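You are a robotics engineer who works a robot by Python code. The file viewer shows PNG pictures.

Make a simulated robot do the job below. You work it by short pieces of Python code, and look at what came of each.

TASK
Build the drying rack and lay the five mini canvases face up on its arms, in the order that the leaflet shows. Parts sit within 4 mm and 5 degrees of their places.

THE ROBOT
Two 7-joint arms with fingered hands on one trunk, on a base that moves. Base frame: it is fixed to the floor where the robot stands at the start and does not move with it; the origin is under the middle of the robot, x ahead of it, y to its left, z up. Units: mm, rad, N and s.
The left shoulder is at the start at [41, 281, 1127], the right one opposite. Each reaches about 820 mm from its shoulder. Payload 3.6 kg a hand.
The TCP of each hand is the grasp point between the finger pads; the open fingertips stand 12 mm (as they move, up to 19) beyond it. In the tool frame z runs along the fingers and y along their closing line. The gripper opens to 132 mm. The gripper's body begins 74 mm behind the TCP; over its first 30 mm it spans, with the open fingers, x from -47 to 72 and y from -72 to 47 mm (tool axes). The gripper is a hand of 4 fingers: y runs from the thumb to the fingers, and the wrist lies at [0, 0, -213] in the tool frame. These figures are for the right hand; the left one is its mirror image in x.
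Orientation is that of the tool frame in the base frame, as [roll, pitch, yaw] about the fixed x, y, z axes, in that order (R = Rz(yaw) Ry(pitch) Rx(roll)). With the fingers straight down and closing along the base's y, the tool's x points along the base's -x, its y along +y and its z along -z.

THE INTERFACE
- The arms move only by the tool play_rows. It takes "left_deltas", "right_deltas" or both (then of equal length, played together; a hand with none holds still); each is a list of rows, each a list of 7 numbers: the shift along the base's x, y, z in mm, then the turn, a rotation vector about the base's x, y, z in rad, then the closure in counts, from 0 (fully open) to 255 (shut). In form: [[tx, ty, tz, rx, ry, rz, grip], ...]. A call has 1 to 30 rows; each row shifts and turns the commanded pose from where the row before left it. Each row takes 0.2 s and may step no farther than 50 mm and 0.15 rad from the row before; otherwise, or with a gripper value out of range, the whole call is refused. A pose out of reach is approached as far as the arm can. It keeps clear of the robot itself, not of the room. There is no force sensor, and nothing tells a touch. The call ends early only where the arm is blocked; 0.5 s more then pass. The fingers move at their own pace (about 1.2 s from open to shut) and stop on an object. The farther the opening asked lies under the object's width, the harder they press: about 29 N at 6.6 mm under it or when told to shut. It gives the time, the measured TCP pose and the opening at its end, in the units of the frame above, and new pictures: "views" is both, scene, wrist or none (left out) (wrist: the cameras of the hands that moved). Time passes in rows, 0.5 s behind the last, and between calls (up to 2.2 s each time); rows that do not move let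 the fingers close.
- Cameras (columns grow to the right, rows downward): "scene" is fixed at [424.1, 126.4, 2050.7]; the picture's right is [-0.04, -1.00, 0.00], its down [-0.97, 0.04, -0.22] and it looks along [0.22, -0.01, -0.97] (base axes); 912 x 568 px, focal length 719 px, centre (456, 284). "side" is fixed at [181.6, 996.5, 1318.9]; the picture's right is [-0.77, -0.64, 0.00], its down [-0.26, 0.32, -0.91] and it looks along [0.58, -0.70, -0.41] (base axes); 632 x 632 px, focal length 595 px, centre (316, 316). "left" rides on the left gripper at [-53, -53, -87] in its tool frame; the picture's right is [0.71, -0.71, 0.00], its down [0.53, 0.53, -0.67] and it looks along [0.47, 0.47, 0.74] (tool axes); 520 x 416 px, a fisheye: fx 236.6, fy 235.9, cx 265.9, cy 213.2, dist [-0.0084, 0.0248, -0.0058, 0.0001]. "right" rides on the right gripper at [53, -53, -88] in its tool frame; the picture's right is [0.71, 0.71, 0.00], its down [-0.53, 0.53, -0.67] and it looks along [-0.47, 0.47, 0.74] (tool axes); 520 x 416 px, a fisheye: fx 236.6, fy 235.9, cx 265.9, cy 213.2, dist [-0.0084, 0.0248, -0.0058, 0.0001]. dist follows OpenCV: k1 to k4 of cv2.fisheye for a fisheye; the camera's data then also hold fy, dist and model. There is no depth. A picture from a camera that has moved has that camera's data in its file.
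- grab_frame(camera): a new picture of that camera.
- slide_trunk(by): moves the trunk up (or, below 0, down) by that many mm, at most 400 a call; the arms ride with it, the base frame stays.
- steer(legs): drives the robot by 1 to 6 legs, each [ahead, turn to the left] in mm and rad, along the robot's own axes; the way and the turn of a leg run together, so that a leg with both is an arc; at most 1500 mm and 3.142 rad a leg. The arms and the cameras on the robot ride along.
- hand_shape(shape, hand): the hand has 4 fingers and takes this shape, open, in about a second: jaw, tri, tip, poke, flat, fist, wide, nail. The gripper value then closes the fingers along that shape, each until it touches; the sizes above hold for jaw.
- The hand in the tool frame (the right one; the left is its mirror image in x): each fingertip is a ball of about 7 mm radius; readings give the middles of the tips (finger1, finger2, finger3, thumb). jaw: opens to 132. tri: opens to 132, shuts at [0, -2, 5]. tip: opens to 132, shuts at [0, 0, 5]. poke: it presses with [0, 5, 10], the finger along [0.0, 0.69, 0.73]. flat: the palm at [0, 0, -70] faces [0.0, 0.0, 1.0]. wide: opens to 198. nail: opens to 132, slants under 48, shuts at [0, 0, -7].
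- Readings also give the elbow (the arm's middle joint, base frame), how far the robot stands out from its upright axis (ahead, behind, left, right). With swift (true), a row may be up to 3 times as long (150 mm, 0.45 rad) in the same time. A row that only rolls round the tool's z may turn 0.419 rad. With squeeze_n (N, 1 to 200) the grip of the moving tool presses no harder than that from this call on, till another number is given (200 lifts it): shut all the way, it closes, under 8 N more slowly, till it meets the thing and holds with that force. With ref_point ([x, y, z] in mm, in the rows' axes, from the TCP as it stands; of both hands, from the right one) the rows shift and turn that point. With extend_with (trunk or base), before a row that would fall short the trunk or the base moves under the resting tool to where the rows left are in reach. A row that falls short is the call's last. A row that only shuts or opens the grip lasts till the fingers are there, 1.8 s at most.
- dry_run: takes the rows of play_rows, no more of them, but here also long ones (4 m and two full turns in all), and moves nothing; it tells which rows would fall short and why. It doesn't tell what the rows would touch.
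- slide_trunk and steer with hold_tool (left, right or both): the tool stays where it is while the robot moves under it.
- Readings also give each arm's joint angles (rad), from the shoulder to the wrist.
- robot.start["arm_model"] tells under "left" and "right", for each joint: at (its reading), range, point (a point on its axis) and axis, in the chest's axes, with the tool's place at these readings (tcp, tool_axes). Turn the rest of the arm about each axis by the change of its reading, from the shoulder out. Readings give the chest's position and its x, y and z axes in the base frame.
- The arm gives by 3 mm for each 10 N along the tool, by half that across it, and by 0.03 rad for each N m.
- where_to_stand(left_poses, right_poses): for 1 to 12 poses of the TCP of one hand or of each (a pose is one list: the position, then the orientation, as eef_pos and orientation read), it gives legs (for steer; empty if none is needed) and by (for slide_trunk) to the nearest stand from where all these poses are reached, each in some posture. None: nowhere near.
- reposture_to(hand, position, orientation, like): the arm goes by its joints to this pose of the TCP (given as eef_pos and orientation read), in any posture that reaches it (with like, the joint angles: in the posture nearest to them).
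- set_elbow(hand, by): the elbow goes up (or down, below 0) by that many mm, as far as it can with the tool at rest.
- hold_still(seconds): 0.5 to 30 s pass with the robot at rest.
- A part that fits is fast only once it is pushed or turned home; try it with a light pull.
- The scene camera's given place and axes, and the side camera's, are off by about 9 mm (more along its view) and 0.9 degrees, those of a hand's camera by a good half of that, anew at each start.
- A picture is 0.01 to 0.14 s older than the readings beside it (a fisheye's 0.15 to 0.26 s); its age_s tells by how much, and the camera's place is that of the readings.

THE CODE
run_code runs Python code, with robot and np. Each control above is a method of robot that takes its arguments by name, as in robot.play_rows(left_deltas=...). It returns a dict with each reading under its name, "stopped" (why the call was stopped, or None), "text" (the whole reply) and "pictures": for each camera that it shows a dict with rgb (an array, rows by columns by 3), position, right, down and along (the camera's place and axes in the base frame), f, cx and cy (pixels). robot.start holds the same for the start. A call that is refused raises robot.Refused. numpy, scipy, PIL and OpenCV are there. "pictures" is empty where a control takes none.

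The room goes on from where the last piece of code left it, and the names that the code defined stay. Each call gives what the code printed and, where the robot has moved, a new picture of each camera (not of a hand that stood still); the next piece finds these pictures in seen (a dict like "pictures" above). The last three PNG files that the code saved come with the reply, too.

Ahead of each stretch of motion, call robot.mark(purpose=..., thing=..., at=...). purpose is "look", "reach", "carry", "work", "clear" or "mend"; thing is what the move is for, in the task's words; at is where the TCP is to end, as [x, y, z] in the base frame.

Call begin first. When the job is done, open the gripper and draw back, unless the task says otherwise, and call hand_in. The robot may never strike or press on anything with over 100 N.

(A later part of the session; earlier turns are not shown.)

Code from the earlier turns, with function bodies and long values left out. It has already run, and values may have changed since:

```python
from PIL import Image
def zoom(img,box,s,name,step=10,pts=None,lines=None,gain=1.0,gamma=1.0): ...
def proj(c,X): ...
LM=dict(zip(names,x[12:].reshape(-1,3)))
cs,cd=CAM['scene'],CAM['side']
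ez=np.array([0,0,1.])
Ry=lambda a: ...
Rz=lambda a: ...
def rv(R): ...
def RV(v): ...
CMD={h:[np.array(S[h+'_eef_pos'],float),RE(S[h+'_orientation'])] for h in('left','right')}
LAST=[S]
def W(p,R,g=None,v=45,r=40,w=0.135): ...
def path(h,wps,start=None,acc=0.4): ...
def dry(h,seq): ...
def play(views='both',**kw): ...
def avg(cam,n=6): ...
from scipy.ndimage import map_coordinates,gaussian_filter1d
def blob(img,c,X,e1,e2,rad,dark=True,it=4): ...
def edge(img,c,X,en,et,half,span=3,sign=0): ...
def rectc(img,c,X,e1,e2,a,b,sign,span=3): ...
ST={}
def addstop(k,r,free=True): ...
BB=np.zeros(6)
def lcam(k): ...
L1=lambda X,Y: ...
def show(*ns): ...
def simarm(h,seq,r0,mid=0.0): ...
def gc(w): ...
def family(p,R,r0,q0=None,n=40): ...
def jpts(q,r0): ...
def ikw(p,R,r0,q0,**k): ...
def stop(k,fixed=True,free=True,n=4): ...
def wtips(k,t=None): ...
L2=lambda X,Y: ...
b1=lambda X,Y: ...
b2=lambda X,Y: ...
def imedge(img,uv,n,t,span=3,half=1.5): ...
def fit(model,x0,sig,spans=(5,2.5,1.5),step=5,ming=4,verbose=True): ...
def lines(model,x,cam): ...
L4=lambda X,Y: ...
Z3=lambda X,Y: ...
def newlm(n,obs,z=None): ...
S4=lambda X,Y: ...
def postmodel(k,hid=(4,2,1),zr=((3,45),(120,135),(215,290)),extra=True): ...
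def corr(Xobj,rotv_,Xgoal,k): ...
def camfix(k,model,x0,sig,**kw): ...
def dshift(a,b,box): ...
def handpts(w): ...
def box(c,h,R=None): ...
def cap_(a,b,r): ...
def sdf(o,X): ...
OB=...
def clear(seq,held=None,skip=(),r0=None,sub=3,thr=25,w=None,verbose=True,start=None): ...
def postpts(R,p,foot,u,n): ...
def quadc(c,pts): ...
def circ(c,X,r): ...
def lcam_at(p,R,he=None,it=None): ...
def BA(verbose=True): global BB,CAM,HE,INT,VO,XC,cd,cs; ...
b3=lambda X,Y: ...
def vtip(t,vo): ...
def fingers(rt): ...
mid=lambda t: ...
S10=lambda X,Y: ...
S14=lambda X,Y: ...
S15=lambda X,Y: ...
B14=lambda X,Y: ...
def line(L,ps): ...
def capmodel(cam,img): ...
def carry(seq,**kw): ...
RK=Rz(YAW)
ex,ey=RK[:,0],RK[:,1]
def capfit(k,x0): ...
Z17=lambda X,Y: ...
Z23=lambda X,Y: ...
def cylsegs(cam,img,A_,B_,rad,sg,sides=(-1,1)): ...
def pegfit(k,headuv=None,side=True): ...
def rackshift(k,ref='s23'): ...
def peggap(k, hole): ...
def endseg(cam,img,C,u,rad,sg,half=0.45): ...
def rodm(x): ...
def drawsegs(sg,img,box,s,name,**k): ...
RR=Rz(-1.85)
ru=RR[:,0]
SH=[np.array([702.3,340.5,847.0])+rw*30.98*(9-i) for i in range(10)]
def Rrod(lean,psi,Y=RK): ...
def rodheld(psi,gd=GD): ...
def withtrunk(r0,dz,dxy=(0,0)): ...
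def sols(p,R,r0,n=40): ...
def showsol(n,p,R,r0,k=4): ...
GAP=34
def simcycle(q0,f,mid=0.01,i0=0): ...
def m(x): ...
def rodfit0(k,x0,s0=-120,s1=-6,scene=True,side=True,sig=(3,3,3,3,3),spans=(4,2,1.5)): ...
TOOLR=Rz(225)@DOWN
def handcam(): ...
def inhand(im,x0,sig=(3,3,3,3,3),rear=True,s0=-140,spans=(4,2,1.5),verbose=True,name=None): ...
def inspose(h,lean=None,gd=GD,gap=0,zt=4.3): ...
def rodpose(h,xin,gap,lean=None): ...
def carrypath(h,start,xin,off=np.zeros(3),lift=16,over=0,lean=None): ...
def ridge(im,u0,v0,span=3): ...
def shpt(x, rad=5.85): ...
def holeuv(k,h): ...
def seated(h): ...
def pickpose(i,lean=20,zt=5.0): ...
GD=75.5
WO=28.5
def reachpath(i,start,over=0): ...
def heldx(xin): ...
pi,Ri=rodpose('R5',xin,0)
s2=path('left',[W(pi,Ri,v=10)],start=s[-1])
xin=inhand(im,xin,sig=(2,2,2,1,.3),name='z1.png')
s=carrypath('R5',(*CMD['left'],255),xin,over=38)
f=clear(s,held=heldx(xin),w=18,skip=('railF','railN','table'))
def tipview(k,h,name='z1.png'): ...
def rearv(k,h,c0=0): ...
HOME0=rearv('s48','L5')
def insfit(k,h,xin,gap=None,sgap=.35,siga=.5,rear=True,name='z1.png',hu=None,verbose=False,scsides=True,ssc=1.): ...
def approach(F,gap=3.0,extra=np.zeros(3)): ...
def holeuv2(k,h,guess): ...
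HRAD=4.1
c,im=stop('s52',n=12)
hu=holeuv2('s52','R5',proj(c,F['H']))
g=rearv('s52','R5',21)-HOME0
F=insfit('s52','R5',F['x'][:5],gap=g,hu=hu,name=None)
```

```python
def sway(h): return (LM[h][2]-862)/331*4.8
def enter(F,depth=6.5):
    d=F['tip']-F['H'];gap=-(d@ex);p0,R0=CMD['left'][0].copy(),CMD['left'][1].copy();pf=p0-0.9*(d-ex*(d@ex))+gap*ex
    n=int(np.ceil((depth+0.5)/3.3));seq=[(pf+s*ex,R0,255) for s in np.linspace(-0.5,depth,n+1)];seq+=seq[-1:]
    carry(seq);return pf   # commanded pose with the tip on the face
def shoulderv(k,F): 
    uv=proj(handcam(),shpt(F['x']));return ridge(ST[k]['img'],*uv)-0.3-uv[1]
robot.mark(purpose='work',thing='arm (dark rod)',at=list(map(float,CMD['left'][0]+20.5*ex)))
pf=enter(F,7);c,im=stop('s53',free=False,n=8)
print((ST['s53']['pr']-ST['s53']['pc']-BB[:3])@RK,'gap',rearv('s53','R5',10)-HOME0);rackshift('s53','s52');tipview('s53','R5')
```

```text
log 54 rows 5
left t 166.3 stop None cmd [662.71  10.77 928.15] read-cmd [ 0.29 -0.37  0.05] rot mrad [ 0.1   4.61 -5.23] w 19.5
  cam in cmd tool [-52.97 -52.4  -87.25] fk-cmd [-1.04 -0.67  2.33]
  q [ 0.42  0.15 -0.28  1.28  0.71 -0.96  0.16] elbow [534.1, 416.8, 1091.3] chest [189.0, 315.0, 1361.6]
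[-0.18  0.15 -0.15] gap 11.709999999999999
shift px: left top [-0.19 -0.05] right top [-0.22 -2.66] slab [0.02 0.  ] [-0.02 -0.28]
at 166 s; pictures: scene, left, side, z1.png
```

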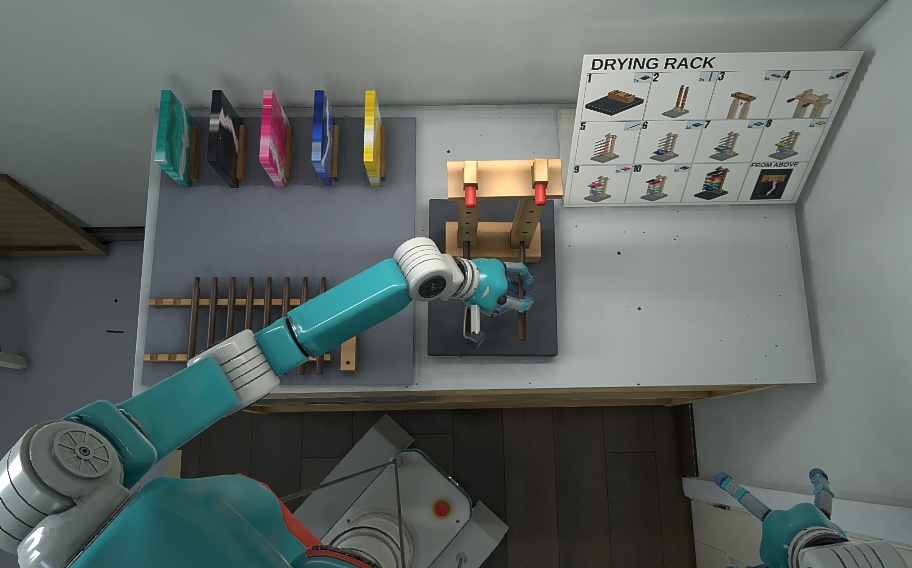

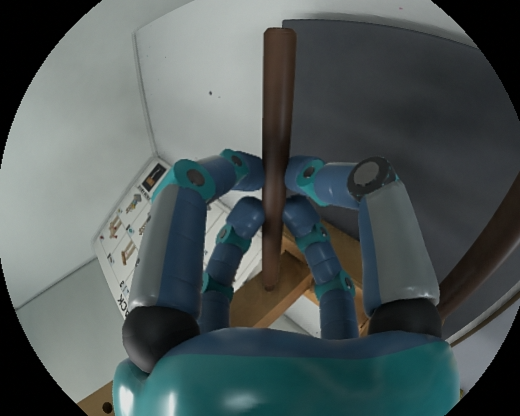

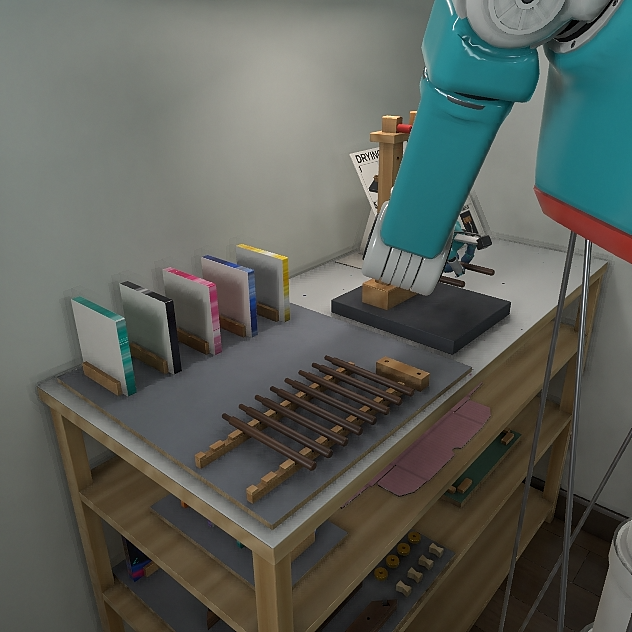

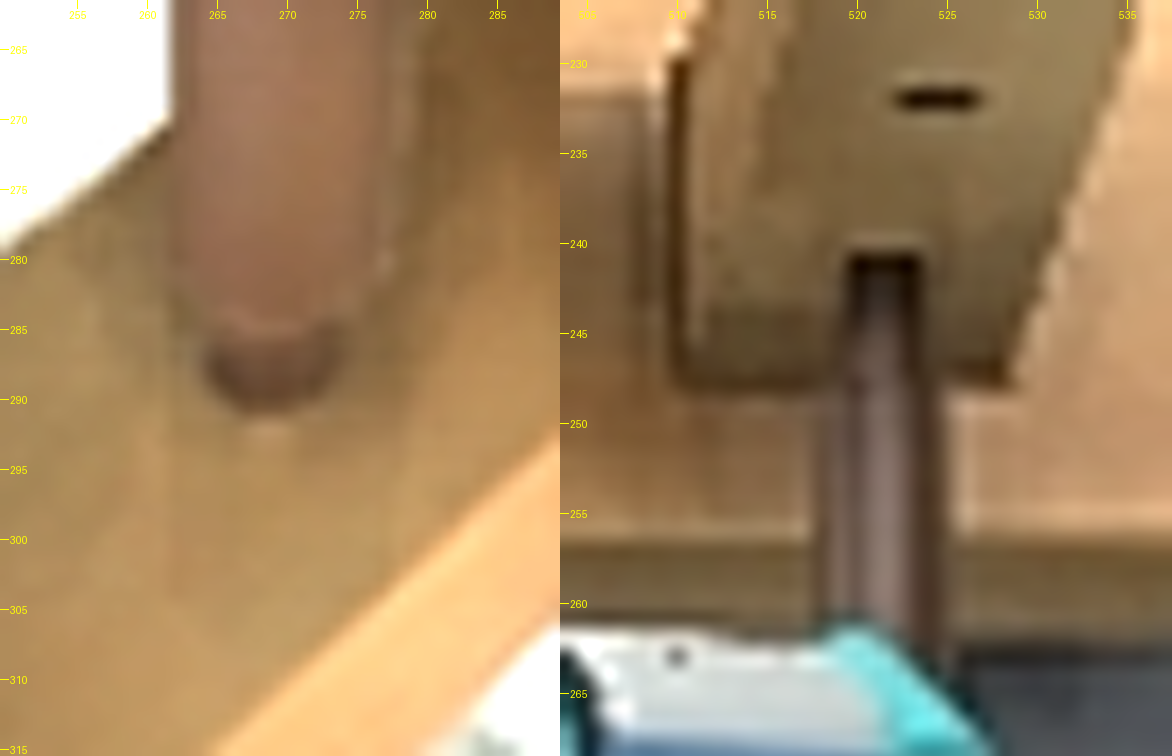

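```python
def press(pf,h,over=4.0):
    p0,R0=CMD['left'][0].copy(),CMD['left'][1].copy();s0=(p0-pf)@ex;s1=18+sway(h)+over;s2=18-2.2-0.4*sway(h)
    n=int(np.ceil((s1-2-s0)/4.2));ss=list(np.linspace(s0,s1-2,n+1)[1:])+[s1,s1,s1]
    m=int(np.ceil((s1-s2)/4));ss+=list(np.linspace(s1,s2,m+1)[1:])+[s2]
    return carry([(pf+s*ex,R0,255) for s in ss])
r=press(pf,'R5');c,im=stop('s54',free=False,n=8)
print((ST['s54']['pr']-ST['s54']['pc']-BB[:3])@RK,'gap',rearv('s54','R5',0)-HOME0);rackshift('s54','s52');tipview('s54','R5')
print('slip px',dshift(ST['s52']['img'],im,(268,20,290,45)))
```

```text
log 55 rows 10
left t 168.8 stop None cmd [671.14  10.45 928.15] read-cmd [ 3.46 -0.95  1.55] rot mrad [ 1.98 -1.34 -0.2 ] w 18.5
  cam in cmd tool [-52.05 -51.92 -86.45] fk-cmd [ 1.52 -0.76  2.57]
  q [ 0.44  0.16 -0.27  1.26  0.72 -0.95  0.14] elbow [538.9, 410.6, 1096.3] chest [189.8, 314.8, 1361.6]
[ 3.02 -0.3   1.35] gap 1.55
shift px: left top [0.05 1.07] right top [-0.82  2.27] slab [0.05 0.04] [0.06 2.16]
slip px [-9.72 -0.25]
at 169 s; pictures: scene, left, side, z1.png
```

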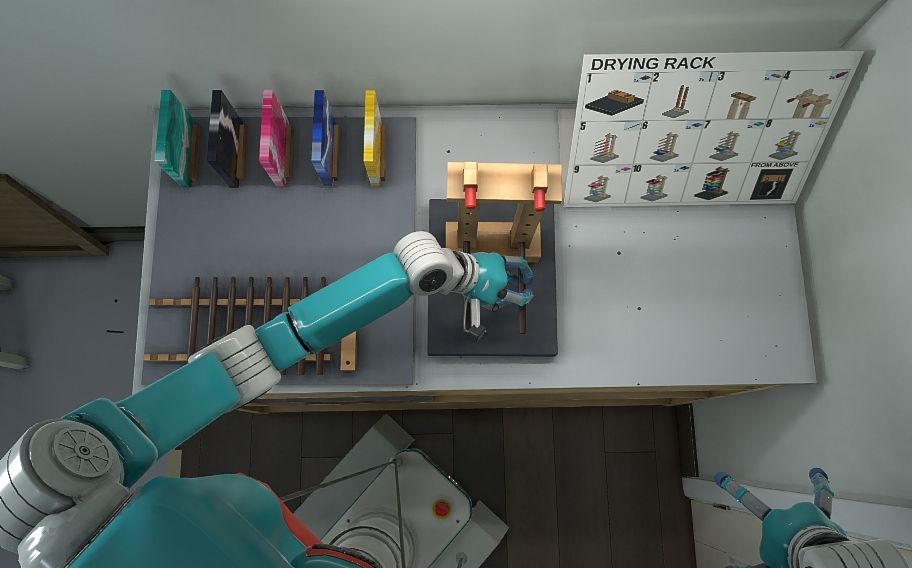

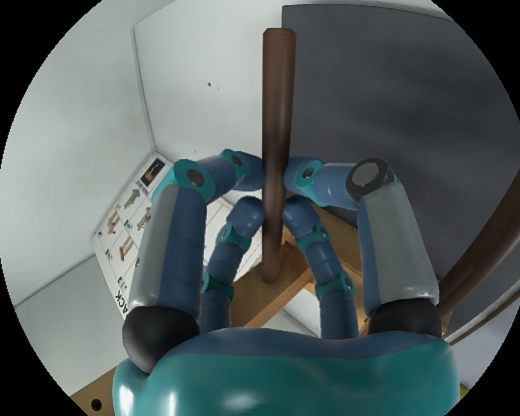

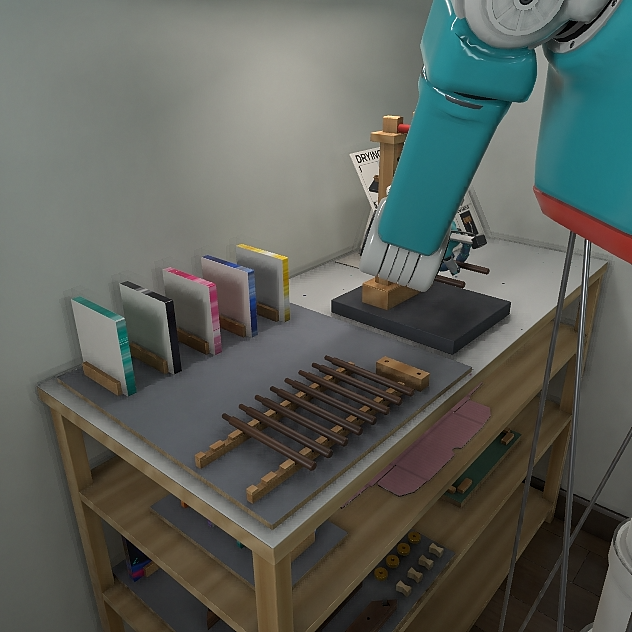

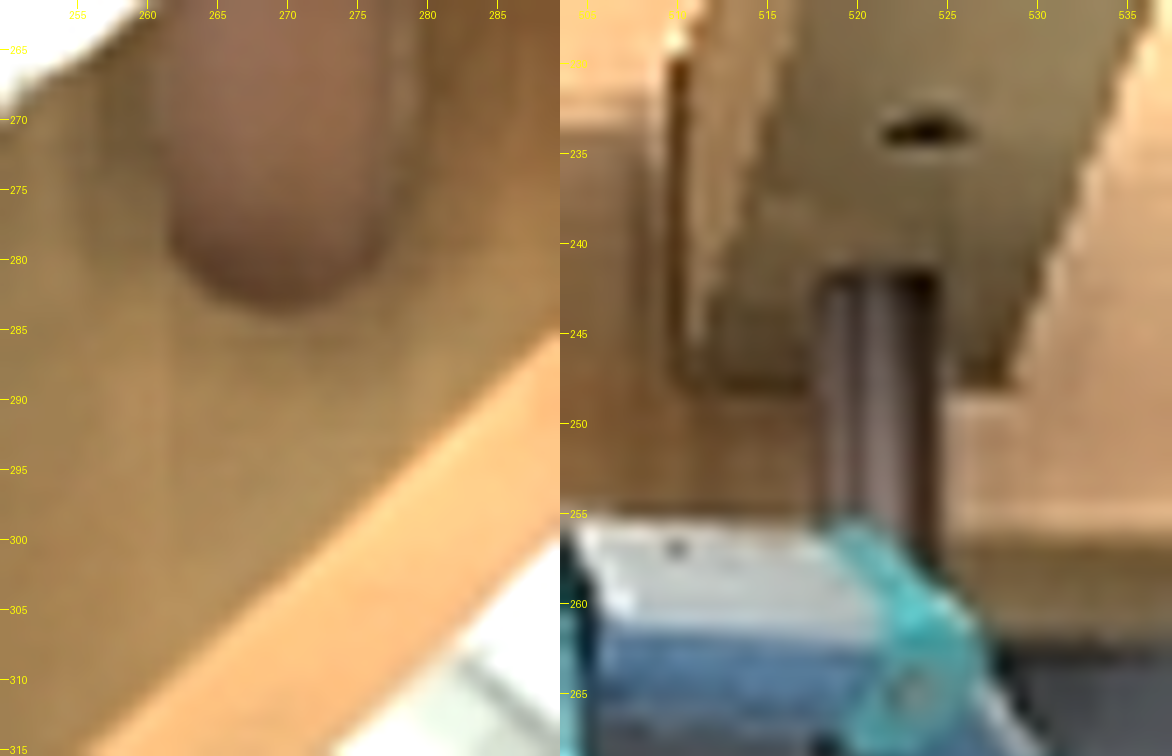

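```python
def pickpose(i,lean=20,zt=5.9):
    R=Rrod(lean,225,RR);return SH[i]-GD*ru-zt*R[:,2]-BB[:3],R
def release_and_pick(i,h,pf,key,over=0,go=True):
    seated(h);R0=CMD['left'][1].copy();pn=pf+18.6*ex
    rel=[(pn,R0,255),(pn,R0,gc(WO))]
    s=reachpath(i,rel[-1],over=over)
    f=clear(s,start=rel[-1],skip=('rod%d'%i,'railF','railN','table'))
    if not go: return
    robot.mark(purpose='clear',thing='arm (dark rod)',at=list(map(float,s[2][0])))
    r=play(left=rel,views='none')
    robot.mark(purpose='reach',thing='arm (dark rod)',at=list(map(float,s[-1][0])))
    r=play(left=s+s[-1:],views='none')
    assert not r['stopped'] and 'out of reach' not in r['text'],r['text']
    im=avg('left',3)['rgb'];x=inhand(im,[GD,0,5.9,0,0],sig=(2,2,2,1,.3),verbose=False);print('before closing',x)
    assert abs(x[1])<1.6 and 4.6<x[2]<7.6,'rod not between the tips as planned'
    r=play(left=[(*CMD['left'],255)],squeeze_n=8);c,im=stop(key,n=6);OB.pop('rod%d'%i)
    x=inhand(im,[x[0],0,5,-.5,0],sig=(2,2,2,1,.5),verbose=False);print('in hand',x)
    print('seated',h,rearv(key,h)-HOME0);rackshift(key,'s44')
    return x
release_and_pick(2,'R5',pf,'s55',over=14,go=False)
```

```text
rows 18 {('hand', 'armL5'): (9.1, 2), ('hand', 'armR5'): (1.0, 0), ('arm', 'cap'): (38.7, 0), ('arm', 'postL'): (30.0, 0), ('arm', 'pegL'): (58.0, 0), ('hand', 'rod3'): (5.3, 17)} 
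 margins [0.36 0.59 2.29 0.42 1.64 0.78 2.69] ikerr 0.0 qend [-0.7   0.84  0.05  1.8   1.19 -0.9  -0.31] elbow [ 434.  777. 1204.]
at 169 s; pictures: none, as the robot has not moved
```

```python
def reachpath(i,start,over=0):
    p,R,g=start;pg,Rg=pickpose(i);Rm=RV(0.25*rv(Rg@R.T))@R
    if over: w0=[W(p-20*R[:,2]-3*ex,R,gc(WO),v=24,r=8),W(p-30*R[:,2]-8*ex+[0,0,26],R,r=16)]
    else: w0=[W(p-42*R[:,2]-6*ex,R,gc(WO),v=28,r=16)]
    up=w0[-1]['p']
    return path('left',w0+[W([up[0]-8,max(up[1]+50,170),up[2]],Rm,r=70),W(pg-62*Rg[:,2]+[0,-22,0],Rg,r=35),W(pg-24*Rg[:,2],Rg,v=35,r=8),W(pg,Rg,v=16)],start=start)
xin=release_and_pick(2,'R5',pf,'s55',over=1)
s=carrypath('R4',(*CMD['left'],255),xin)
f=clear(s,held=heldx(xin),w=18,skip=('railF','railN','table'))
pi,Ri=rodpose('R4',xin,-4);s2=path('left',[W(pi,Ri,v=10)],start=s[-1]);f=clear(s2,r0=f,start=s[-1],w=WO)
zoom(ST['s55']['sc'],(440,225,550,345),8,'z1.png',gain=1.3);
```

```text
rows 18 {('hand', 'armL5'): (17.1, 0), ('hand', 'armR5'): (0.8, 0), ('arm', 'cap'): (33.4, 1), ('arm', 'postL'): (29.3, 0), ('arm', 'pegL'): (51.9, 1), ('hand', 'rod3'): (5.3, 17)} 
 margins [0.36 0.59 2.29 0.42 1.64 0.77 2.67] ikerr 0.0 qend [-0.7   0.84  0.05  1.8   1.19 -0.9  -0.31] elbow [ 434.  777. 1204.]
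log 56 rows 2
left t 170.3 stop None cmd [674.3   10.33 928.15] read-cmd [ 1.9  -2.23 -0.25] rot mrad [1.59 0.8  0.29] w 29.0
  q [ 0.45  0.16 -0.27  1.24  0.73 -0.95  0.14] elbow [540.3, 409.6, 1095.6] chest [189.4, 315.0, 1361.6]
log 57 rows 19
left t 174.2 stop None cmd [633.45 562.23 852.34] read-cmd [ 1.05 -1.03  0.76] rot mrad [-0.92  1.5  -0.1 ] w 27.7
  q [-0.68  0.68  0.19  1.81  1.11 -1.07 -0.4 ] elbow [402.0, 759.6, 1172.6] chest [189.2, 316.3, 1360.2]
before closing [74.21 -0.41 10.96 -0.12 -0.03]
Traceback (most recent call last):
  File "code124", line 7, in <module>
    xin=release_and_pick(2,'R5',pf,'s55',over=1)
  File "code123", line 15, in release_and_pick
    assert abs(x[1])<1.6 and 4.6<x[2]<7.6,'rod not between the tips as planned'
           ^^^^^^^^^^^^^^^^^^^^^^^^^^^^^^
AssertionError: rod not between the tips as planned
at 174 s; pictures: scene, left, side
```

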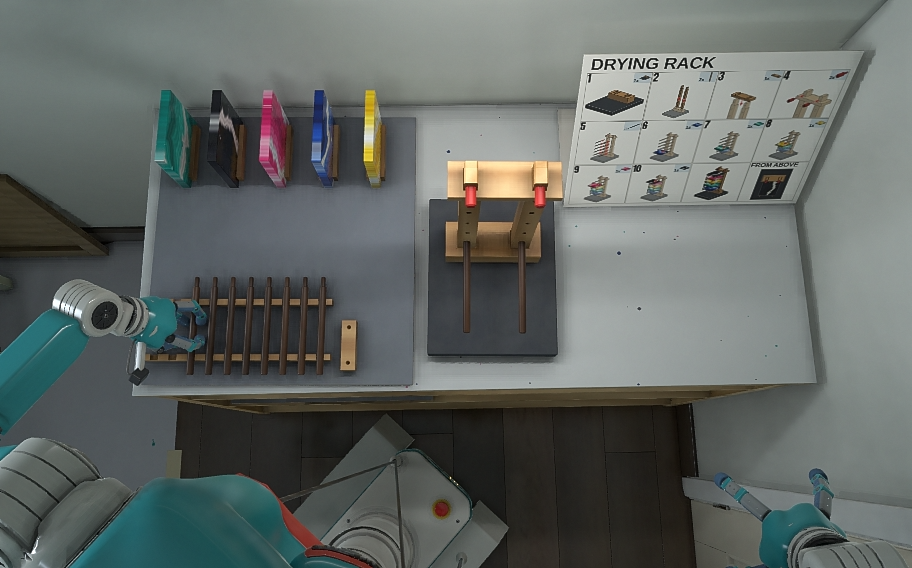

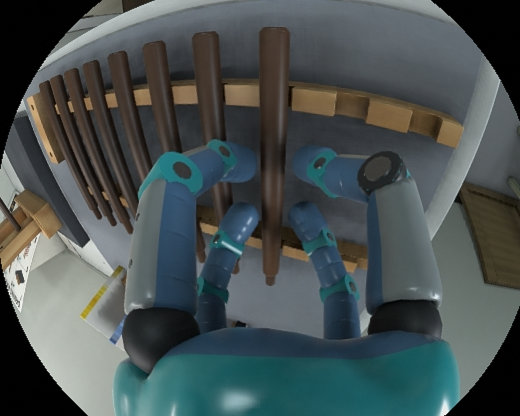

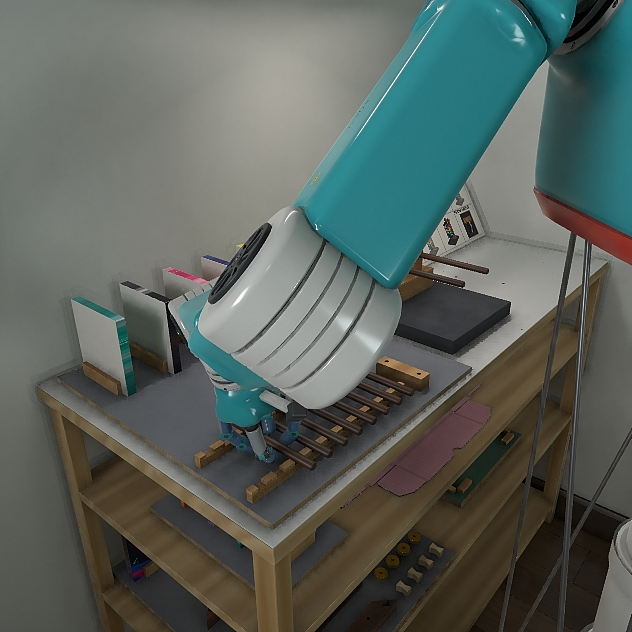

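```python
def grip_rod(i,key,h=None):
    im=avg('left',3)['rgb'];x=inhand(im,[GD,0,5.9,0,0],sig=(2,2,2,1,.3),verbose=False);print('before closing',x)
    assert abs(x[1])<1.6 and 4.6<x[2]<7.6,'rod not between the tips as planned'
    r=play(left=[(*CMD['left'],255)],squeeze_n=8);c,im=stop(key,n=6);OB.pop('rod%d'%i)
    x=inhand(im,[x[0],0,5,-.5,0],sig=(2,2,2,1,.5),verbose=False);print('in hand',x)
    if h: print('seated',h,rearv(key,h)-HOME0)
    rackshift(key,'s44');return x
r=robot.hold_still(seconds=0.5);LAST[0]=r
xin=grip_rod(2,'s55','R5')
s=carrypath('R4',(*CMD['left'],255),xin)
f=clear(s,held=heldx(xin),w=18,skip=('railF','railN','table'))
pi,Ri=rodpose('R4',xin,-4);s2=path('left',[W(pi,Ri,v=10)],start=s[-1]);f=clear(s2,r0=f,start=s[-1],w=WO)
zoom(ST['s55']['sc'],(440,225,550,345),8,'z1.png',gain=1.3);
```

```text
before closing [74.15 -0.56  6.36 -0.12  0.07]
log 58 rows 1
left t 176.0 stop None cmd [633.45 562.23 852.34] read-cmd [ 1.05 -0.93  1.06] rot mrad [-0.92  1.5  -0.1 ] w 17.2
  cam in cmd tool [-51.23 -52.12 -88.09] fk-cmd [0.64 1.77 1.77]
  q [-0.69  0.68  0.19  1.81  1.11 -1.07 -0.4 ] elbow [402.0, 759.6, 1172.6] chest [189.3, 316.2, 1360.3]
in hand [74.1  -0.46  5.93  0.06 -0.35]
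seated R5 0.29000000000000004
shift px: left top [ 0.21 -0.  ] right top [-0.1 -0.1] slab [-0.29  0.06] [-0.04 -0.09]
rows 17 {('hand', 'rod3'): (8.7, 0), ('held', 'rod3'): (20.4, 0), ('held', 'postL'): (21.3, 13), ('held', 'postR'): (16.4, 16), ('arm', 'cap'): (41.3, 16), ('arm', 'pegL'): (48.5, 16), ('arm', 'postL'): (53.3, 16)} 
 margins [0.43 0.63 2.17 0.42 1.66 0.81 2.61] ikerr 0.0 qend [ 0.43  0.24 -0.39  1.5   0.68 -1.05  0.39] elbow [ 551.  433. 1095.]
rows 6 {('arm', 'cap'): (8.2, 5), ('arm', 'postL'): (20.4, 5), ('arm', 'pegL'): (23.8, 5), ('hand', 'cap'): (18.2, 5)} 
 margins [1.59 0.66 2.15 1.02 2.05 0.97 2.61] ikerr 0.0 qend [ 0.51  0.32 -0.41  1.39  0.81 -0.99  0.34] elbow [ 580.  429. 1114.]
at 176 s; pictures: scene, left, side, z1.png
```

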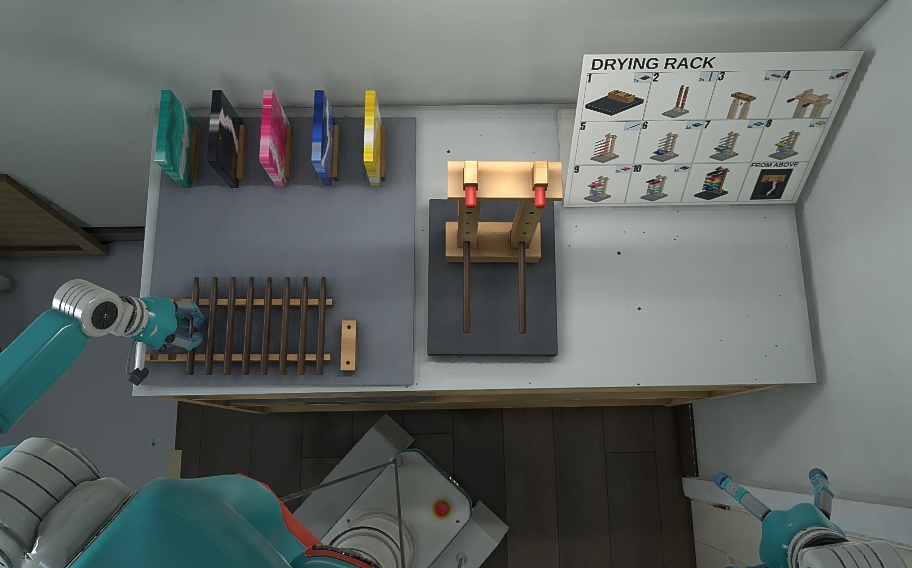

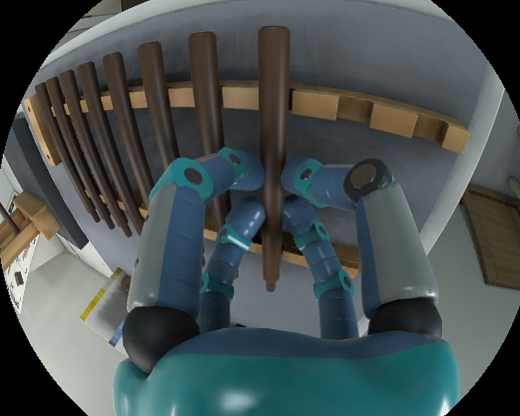

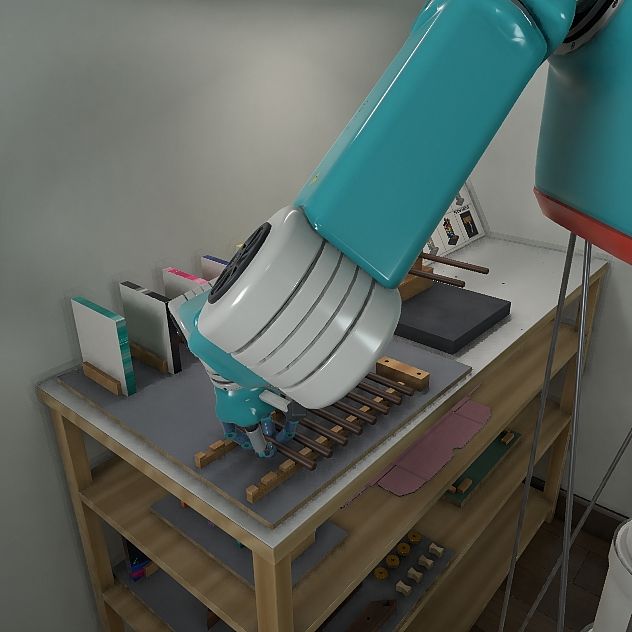

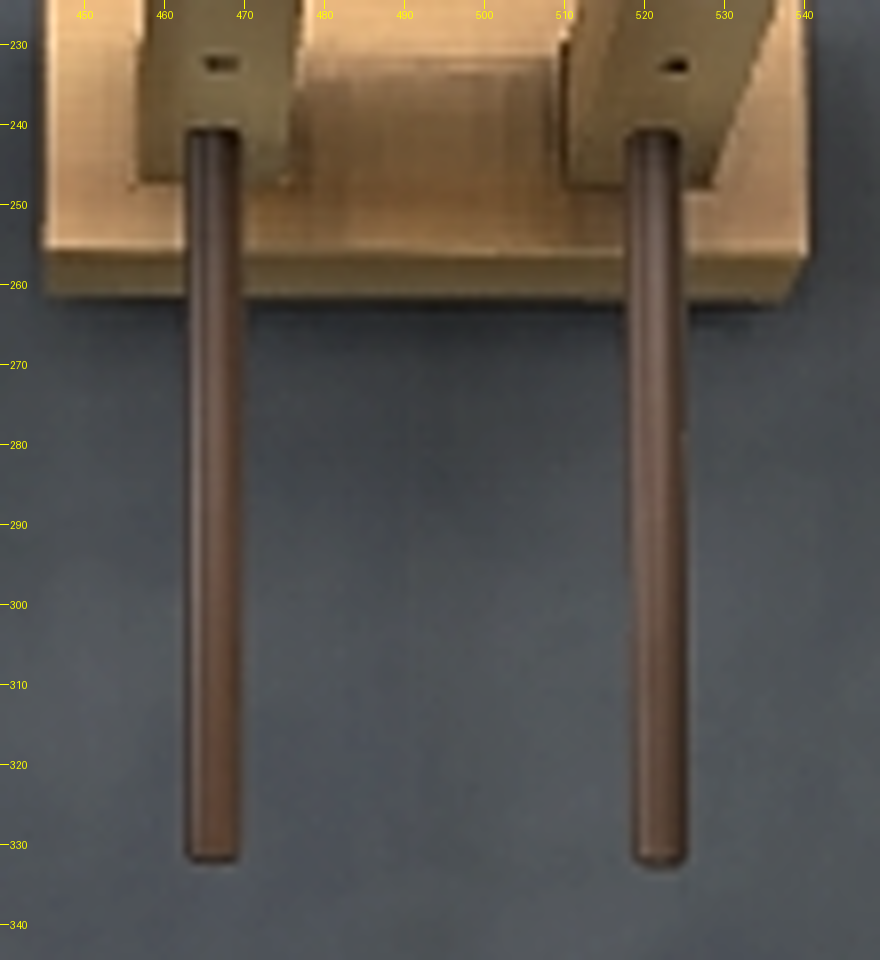

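```python
for h in('R4','R3','R2','R1'):
    for ln in(35,45,55,62):
        pp,Ri=rodpose(h,xin,GAP,ln);pi,_=rodpose(h,xin,-1,ln)
        s=carrypath(h,(*CMD['left'],255),xin,lean=ln)+[(pi,Ri,255)];print(h,ln,end=' ')
        a=simarm('left',s,LAST[0],0.01);f=dict(LAST[0]);f['left_joint angles']=a[-2][0]
        clear([(pi,Ri,255),(pi-25*Ri[:,2],Ri,255)],r0=f,start=(pp,Ri,255),w=WO,thr=30)
```

```text
R4 35 rows 2 {('hand', 'pegL'): (7.2, 0), ('hand', 'cap'): (7.5, 0), ('hand', 'postL'): (20.1, 0), ('arm', 'cap'): (-2.5, 0), ('arm', 'postL'): (10.1, 0), ('arm', 'pegL'): (-2.8, 0)} 
 margins [1.73 0.69 2.13 1.06 2.12 0.77 2.53] ikerr 0.0 qend [ 0.58  0.34 -0.43  1.46  0.74 -1.23  0.48] elbow [ 595.  418. 1128.]
R4 45 rows 2 {('hand', 'armR5'): (28.3, 0), ('hand', 'cap'): (20.6, 0), ('arm', 'cap'): (10.6, 0), ('arm', 'postL'): (22.8, 0), ('arm', 'pegL'): (25.4, 0)} 
 margins [1.61 0.68 2.2  1.01 2.08 0.93 2.64] ikerr 0.0 qend [ 0.46  0.33 -0.36  1.51  0.79 -1.07  0.36] elbow [ 576.  444. 1107.]
R4 55 rows 2 {('hand', 'armR5'): (25.9, 0), ('arm', 'cap'): (36.7, 0), ('arm', 'postL'): (38.8, 0), ('arm', 'pegL'): (58.2, 0)} 
 margins [1.51 0.66 2.26 1.01 1.96 1.1  2.82] ikerr 0.0 qend [ 0.36  0.31 -0.3   1.51  0.9  -0.9   0.18] elbow [ 555.  463. 1091.]
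R4 62 rows 2 {('hand', 'armR5'): (24.2, 0), ('arm', 'cap'): (58.1, 0), ('arm', 'postL'): (49.2, 0)} 
 margins [1.46 0.64 2.29 1.04 1.82 1.21 2.95] ikerr 0.0 qend [ 0.31  0.29 -0.26  1.48  1.04 -0.79  0.  ] elbow [ 541.  472. 1083.]
R3 35 rows 2 {('hand', 'pegL'): (8.7, 0), ('hand', 'cap'): (16.7, 0), ('hand', 'postL'): (20.9, 0), ('arm', 'cap'): (6.7, 0), ('arm', 'postL'): (10.9, 0), ('arm', 'pegL'): (-1.3, 0)} 
 margins [1.79 0.76 2.1  0.96 2.06 0.69 2.42] ikerr 0.0 qend [ 0.64  0.41 -0.45  1.56  0.8  -1.32  0.58] elbow [ 618.  417. 1148.]
R3 45 rows 2 {('hand', 'cap'): (17.3, 0), ('hand', 'pegL'): (23.1, 0), ('arm', 'cap'): (7.3, 0), ('arm', 'postL'): (22.8, 0), ('arm', 'pegL'): (13.1, 0)} 
 margins [1.66 0.74 2.18 0.9  2.05 0.84 2.52] ikerr 0.0 qend [ 0.51  0.39 -0.37  1.62  0.81 -1.16  0.48] elbow [ 597.  444. 1123.]
R3 55 rows 2 {('arm', 'cap'): (21.4, 0), ('arm', 'postL'): (38.8, 0), ('arm', 'pegL'): (36.5, 0)} 
 margins [1.55 0.71 2.25 0.88 1.98 1.01 2.68] ikerr 0.0 qend [ 0.4   0.36 -0.31  1.63  0.88 -1.    0.33] elbow [ 573.  465. 1102.]
R3 62 rows 2 {('arm', 'cap'): (35.0, 0), ('arm', 'postL'): (49.2, 0), ('arm', 'pegL'): (55.3, 0)} 
 margins [1.49 0.69 2.29 0.9  1.89 1.13 2.82] ikerr 0.0 qend [ 0.33  0.34 -0.27  1.62  0.97 -0.88  0.18] elbow [ 557.  476. 1091.]
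R2 35 rows 2 {('hand', 'pegL'): (13.5, 1), ('hand', 'cap'): (22.9, 1), ('hand', 'pegR'): (23.2, 1), ('arm', 'cap'): (40.6, 0), ('arm', 'postL'): (31.6, 0), ('arm', 'pegL'): (29.0, 0)} 
 margins [1.88 0.83 2.08 0.89 1.98 0.62 2.33] ikerr 0.0 qend [ 0.73  0.47 -0.47  1.63  0.88 -1.39  0.67] elbow [ 641.  414. 1174.]
R2 45 rows 2 {('hand', 'pegL'): (12.5, 1), ('hand', 'cap'): (23.7, 1), ('arm', 'cap'): (28.7, 0), ('arm', 'postL'): (30.0, 0), ('arm', 'pegL'): (28.0, 0)} 
 margins [1.74 0.81 2.16 0.81 2.   0.76 2.41] ikerr 0.0 qend [ 0.59  0.46 -0.38  1.7   0.86 -1.24  0.59] elbow [ 621.  441. 1144.]
R2 55 rows 2 {('hand', 'cap'): (24.7, 1), ('hand', 'pegL'): (15.1, 1), ('arm', 'cap'): (26.8, 0), ('arm', 'postL'): (39.0, 0), ('arm', 'pegL'): (35.7, 0)} 
 margins [1.61 0.77 2.24 0.78 1.98 0.93 2.55] ikerr 0.0 qend [ 0.46  0.42 -0.31  1.73  0.89 -1.08  0.46] elbow [ 596.  463. 1118.]
R2 62 rows 2 {('hand', 'cap'): (25.0, 1), ('arm', 'cap'): (31.8, 0), ('arm', 'postL'): (49.2, 0), ('arm', 'pegL'): (45.3, 0), ('hand', 'pegL'): (20.0, 1)} 
 margins [1.54 0.74 2.28 0.78 1.92 1.05 2.67] ikerr 0.0 qend [ 0.38  0.39 -0.27  1.73  0.94 -0.96  0.33] elbow [ 577.  475. 1103.]
R1 35 rows 2 {('hand', 'pegL'): (15.4, 1), ('hand', 'pegR'): (6.2, 1), ('hand', 'cap'): (20.6, 1)} 
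 margins [1.97 0.9  2.05 0.84 1.89 0.57 2.24] ikerr 0.0 qend [ 0.83  0.54 -0.49  1.67  0.97 -1.44  0.76] elbow [ 663.  410. 1206.]
R1 45 rows 2 {('hand', 'pegR'): (6.6, 0), ('hand', 'pegL'): (9.9, 1), ('hand', 'cap'): (21.0, 0), ('arm', 'postL'): (58.1, 0)} 
 margins [1.83 0.88 2.14 0.75 1.93 0.7  2.31] ikerr 0.0 qend [ 0.68  0.53 -0.4   1.76  0.93 -1.3   0.69] elbow [ 646.  437. 1172.]
R1 55 rows 2 {('hand', 'pegL'): (11.0, 1), ('hand', 'pegR'): (8.5, 0), ('hand', 'cap'): (20.9, 0), ('arm', 'cap'): (53.5, 0), ('arm', 'postL'): (53.4, 0), ('arm', 'pegL'): (56.1, 0)} 
 margins [1.69 0.84 2.22 0.7  1.94 0.86 2.42] ikerr 0.0 qend [ 0.54  0.49 -0.32  1.81  0.92 -1.15  0.58] elbow [ 621.  459. 1140.]
R1 62 rows 2 {('hand', 'pegL'): (10.2, 1), ('hand', 'pegR'): (11.5, 0), ('hand', 'cap'): (20.9, 0), ('arm', 'cap'): (47.8, 0), ('arm', 'postL'): (54.2, 0), ('arm', 'pegL'): (55.7, 0)} 
 margins [1.61 0.8  2.27 0.69 1.92 0.97 2.53] ikerr 0.0 qend [ 0.45  0.45 -0.27  1.82  0.94 -1.03  0.47] elbow [ 601.  472. 1121.]
at 176 s; pictures: none, as the robot has not moved
```

```python
LEAN=55
def carry_to(h,xin,key):
    s=carrypath(h,(*CMD['left'],255),xin)
    f=clear(s,held=heldx(xin),w=18,skip=('railF','railN','table'))
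    t=dry('left',s);assert t.startswith('every'),t
    robot.mark(purpose='carry',thing='arm (dark rod)',at=list(map(float,rodpose(h,xin,0)[0])))
    r=carry(s);c,im=stop(key,n=12)
    g=rearv(key,h,34)-HOME0;print('gap',g)
    insfit(key,h,xin,name=None,scsides=False)
    F=insfit(key,h,xin,gap=g,name='z2.png',ssc=2);tipview(key,h);return F
F=carry_to('R4',xin,'s56')
```

```text
rows 17 {('hand', 'rod3'): (8.7, 0), ('held', 'rod3'): (20.4, 0), ('held', 'postL'): (21.3, 13), ('held', 'postR'): (16.4, 16)} 
 margins [0.43 0.61 2.24 0.46 1.62 0.89 2.62] ikerr 0.0 qend [ 0.33  0.21 -0.33  1.5   0.79 -0.88  0.21] elbow [ 529.  449. 1081.]
log 59 rows 17
left t 179.9 stop None cmd [641.48  12.42 978.13] read-cmd [ 0.52 -0.02  0.87] rot mrad [-0.54  3.09 -2.64] w 16.6
  cam in cmd tool [-52.7  -52.28 -88.11] fk-cmd [0.05 1.52 0.69]
  q [ 0.3   0.13 -0.23  1.51  0.75 -0.95  0.12] elbow [508.1, 440.6, 1074.8] chest [189.6, 315.8, 1360.4]
gap 33.07
hole uv [270.13 297.22] sh v 282.63 in hand [74.5  -0.53  6.16  0.1  -0.55] dp [ 0.12  0.43 -0.18] dH [0.08 0.47 0.02] 
tip-hole (rack axes) [-15.56   0.28   0.07] in hand axes [-15.57   0.1    0.16] rod yaw,pitch deg [ 0.19 -0.01]
hole uv [270.13 297.22] sh v 282.63 in hand [74.48 -0.52  6.53  0.09 -0.81] dp [ 0.63 -0.24 -0.28] dH [0.06 0.41 0.05] 
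tip-hole (rack axes) [-15.02   0.01  -0.07] in hand axes [-15.02   0.09  -0.1 ] rod yaw,pitch deg [ 0.56 -0.14]
at 180 s; pictures: scene, left, side, z2.png, z1.png
```

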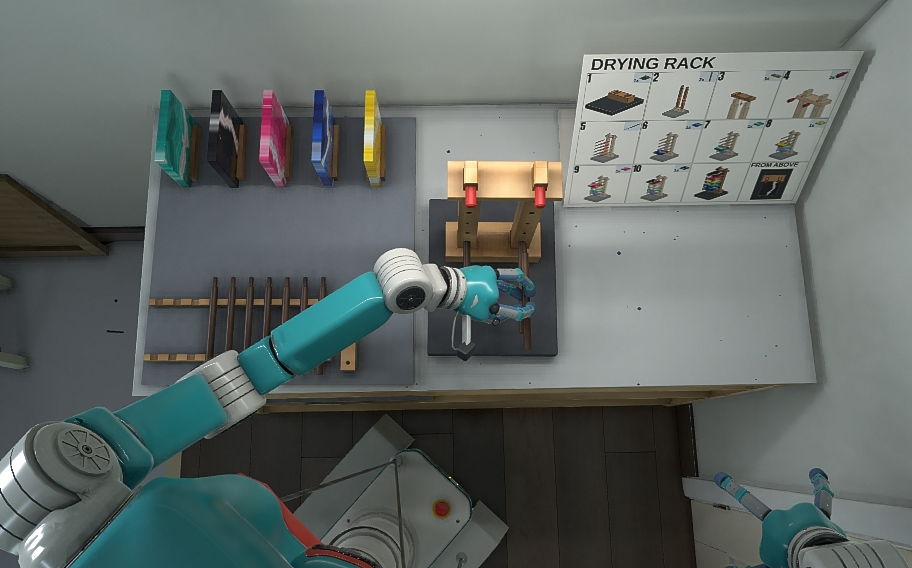

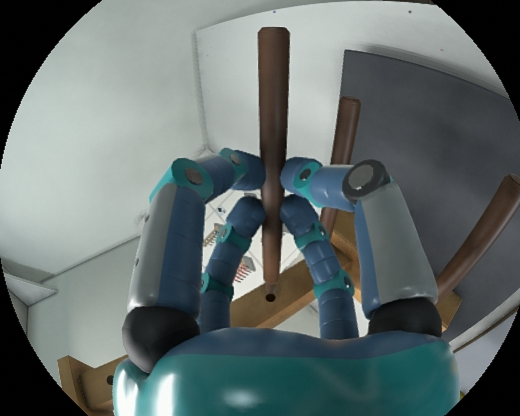

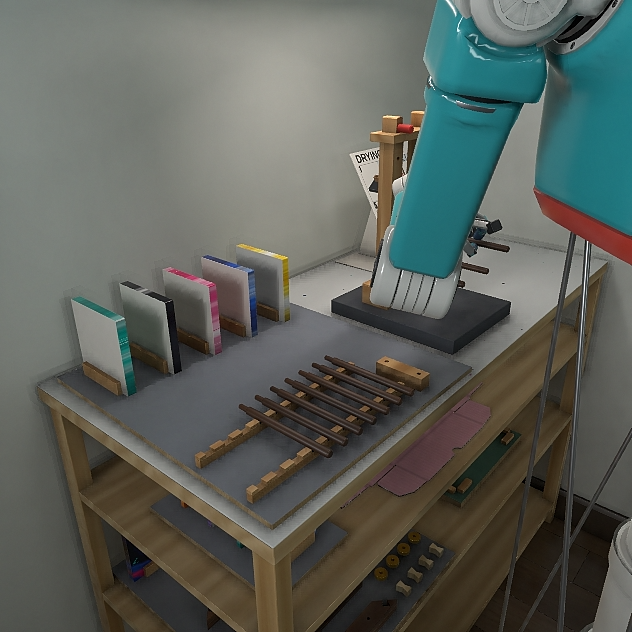

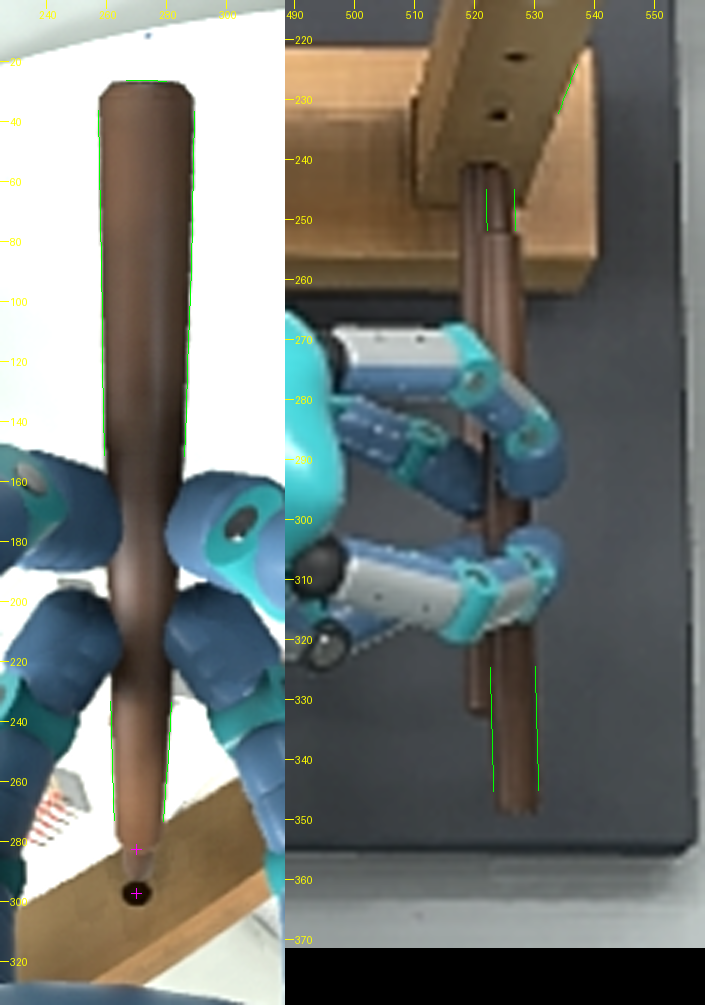

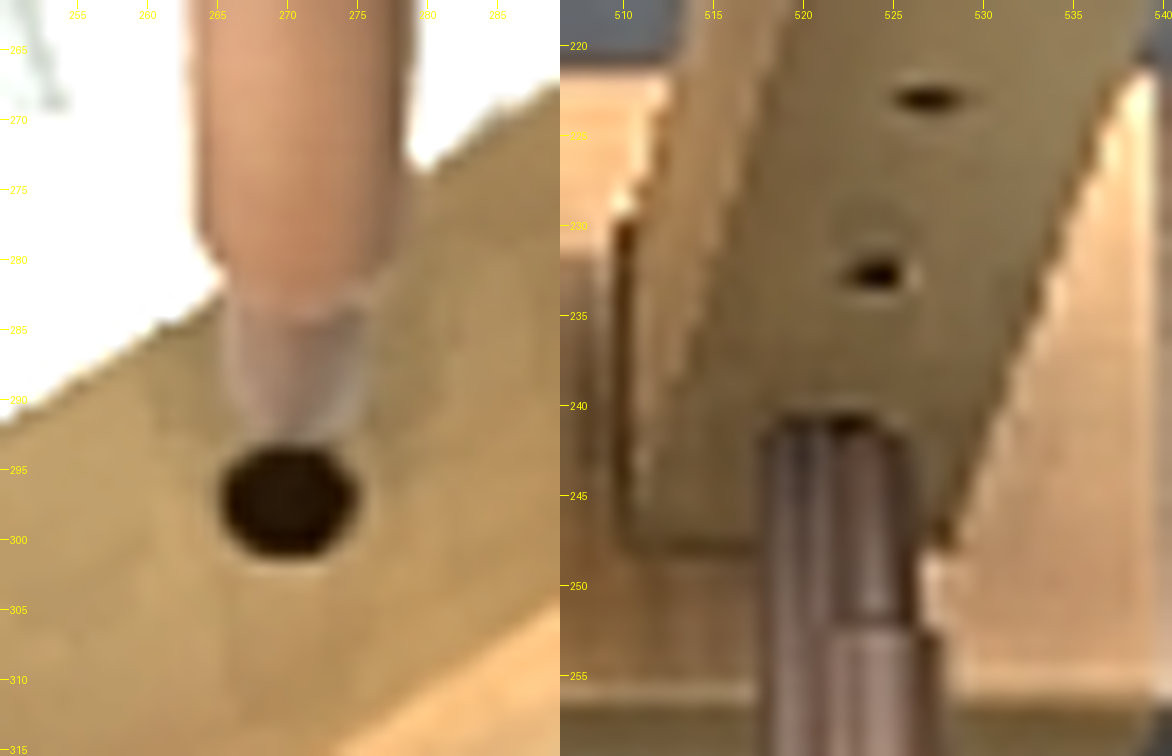

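```python
def enter2(F,h,key,depth=6.0):
    an=np.cross(ex,F['u']);pf,R1=corr(F['tip'],an*(np.degrees(np.linalg.norm(an))>0.5),F['H'],F['k']);depth=depth+0.7*sway(h)
    robot.mark(purpose='work',thing='arm (dark rod)',at=list(map(float,pf+18*ex)))
    n=int(np.ceil((depth+1)/3.3));ss=[-10.5,-5]+list(np.linspace(-1,depth,n+1));seq=[(pf+s*ex,R1,255) for s in ss];seq+=seq[-1:]
    carry(seq);stop(key,free=False,n=8)
    print('deflection',(ST[key]['pr']-ST[key]['pc']-BB[:3])@RK,'commanded depth',depth);rackshift(key,F['k']);tipview(key,h);return pf
F=insfit('s56','R4',xin,gap=33.07,name=None,scsides=False)
pf=enter2(F,'R4','s57')
```

```text
hole uv [270.13 297.22] sh v 282.63 in hand [74.51 -0.53  6.14  0.1  -0.53] dp [ 0.46  0.29 -0.26] dH [0.02 0.5  0.03] 
tip-hole (rack axes) [-15.16   0.11  -0.05] in hand axes [-15.16   0.11  -0.05] rod yaw,pitch deg [0.16 0.02]
log 60 rows 7
left t 181.8 stop None cmd [663.77  11.46 978.18] read-cmd [ 0.83 -0.86 -0.38] rot mrad [-0.54  3.09 -2.64] w 16.1
  cam in cmd tool [-50.86 -52.41 -87.4 ] fk-cmd [0.57 0.59 0.91]
  q [ 0.35  0.15 -0.2   1.44  0.81 -0.94  0.07] elbow [523.0, 432.9, 1079.1] chest [189.3, 315.8, 1360.4]
deflection [ 0.38 -0.32 -0.59] commanded depth 7.150236009321977
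shift px: left top [-0.42 -0.36] right top [-0.16 -3.34] slab [ 0.04 -0.02] [-0.01 -0.18]
at 182 s; pictures: scene, left, side, z1.png
```

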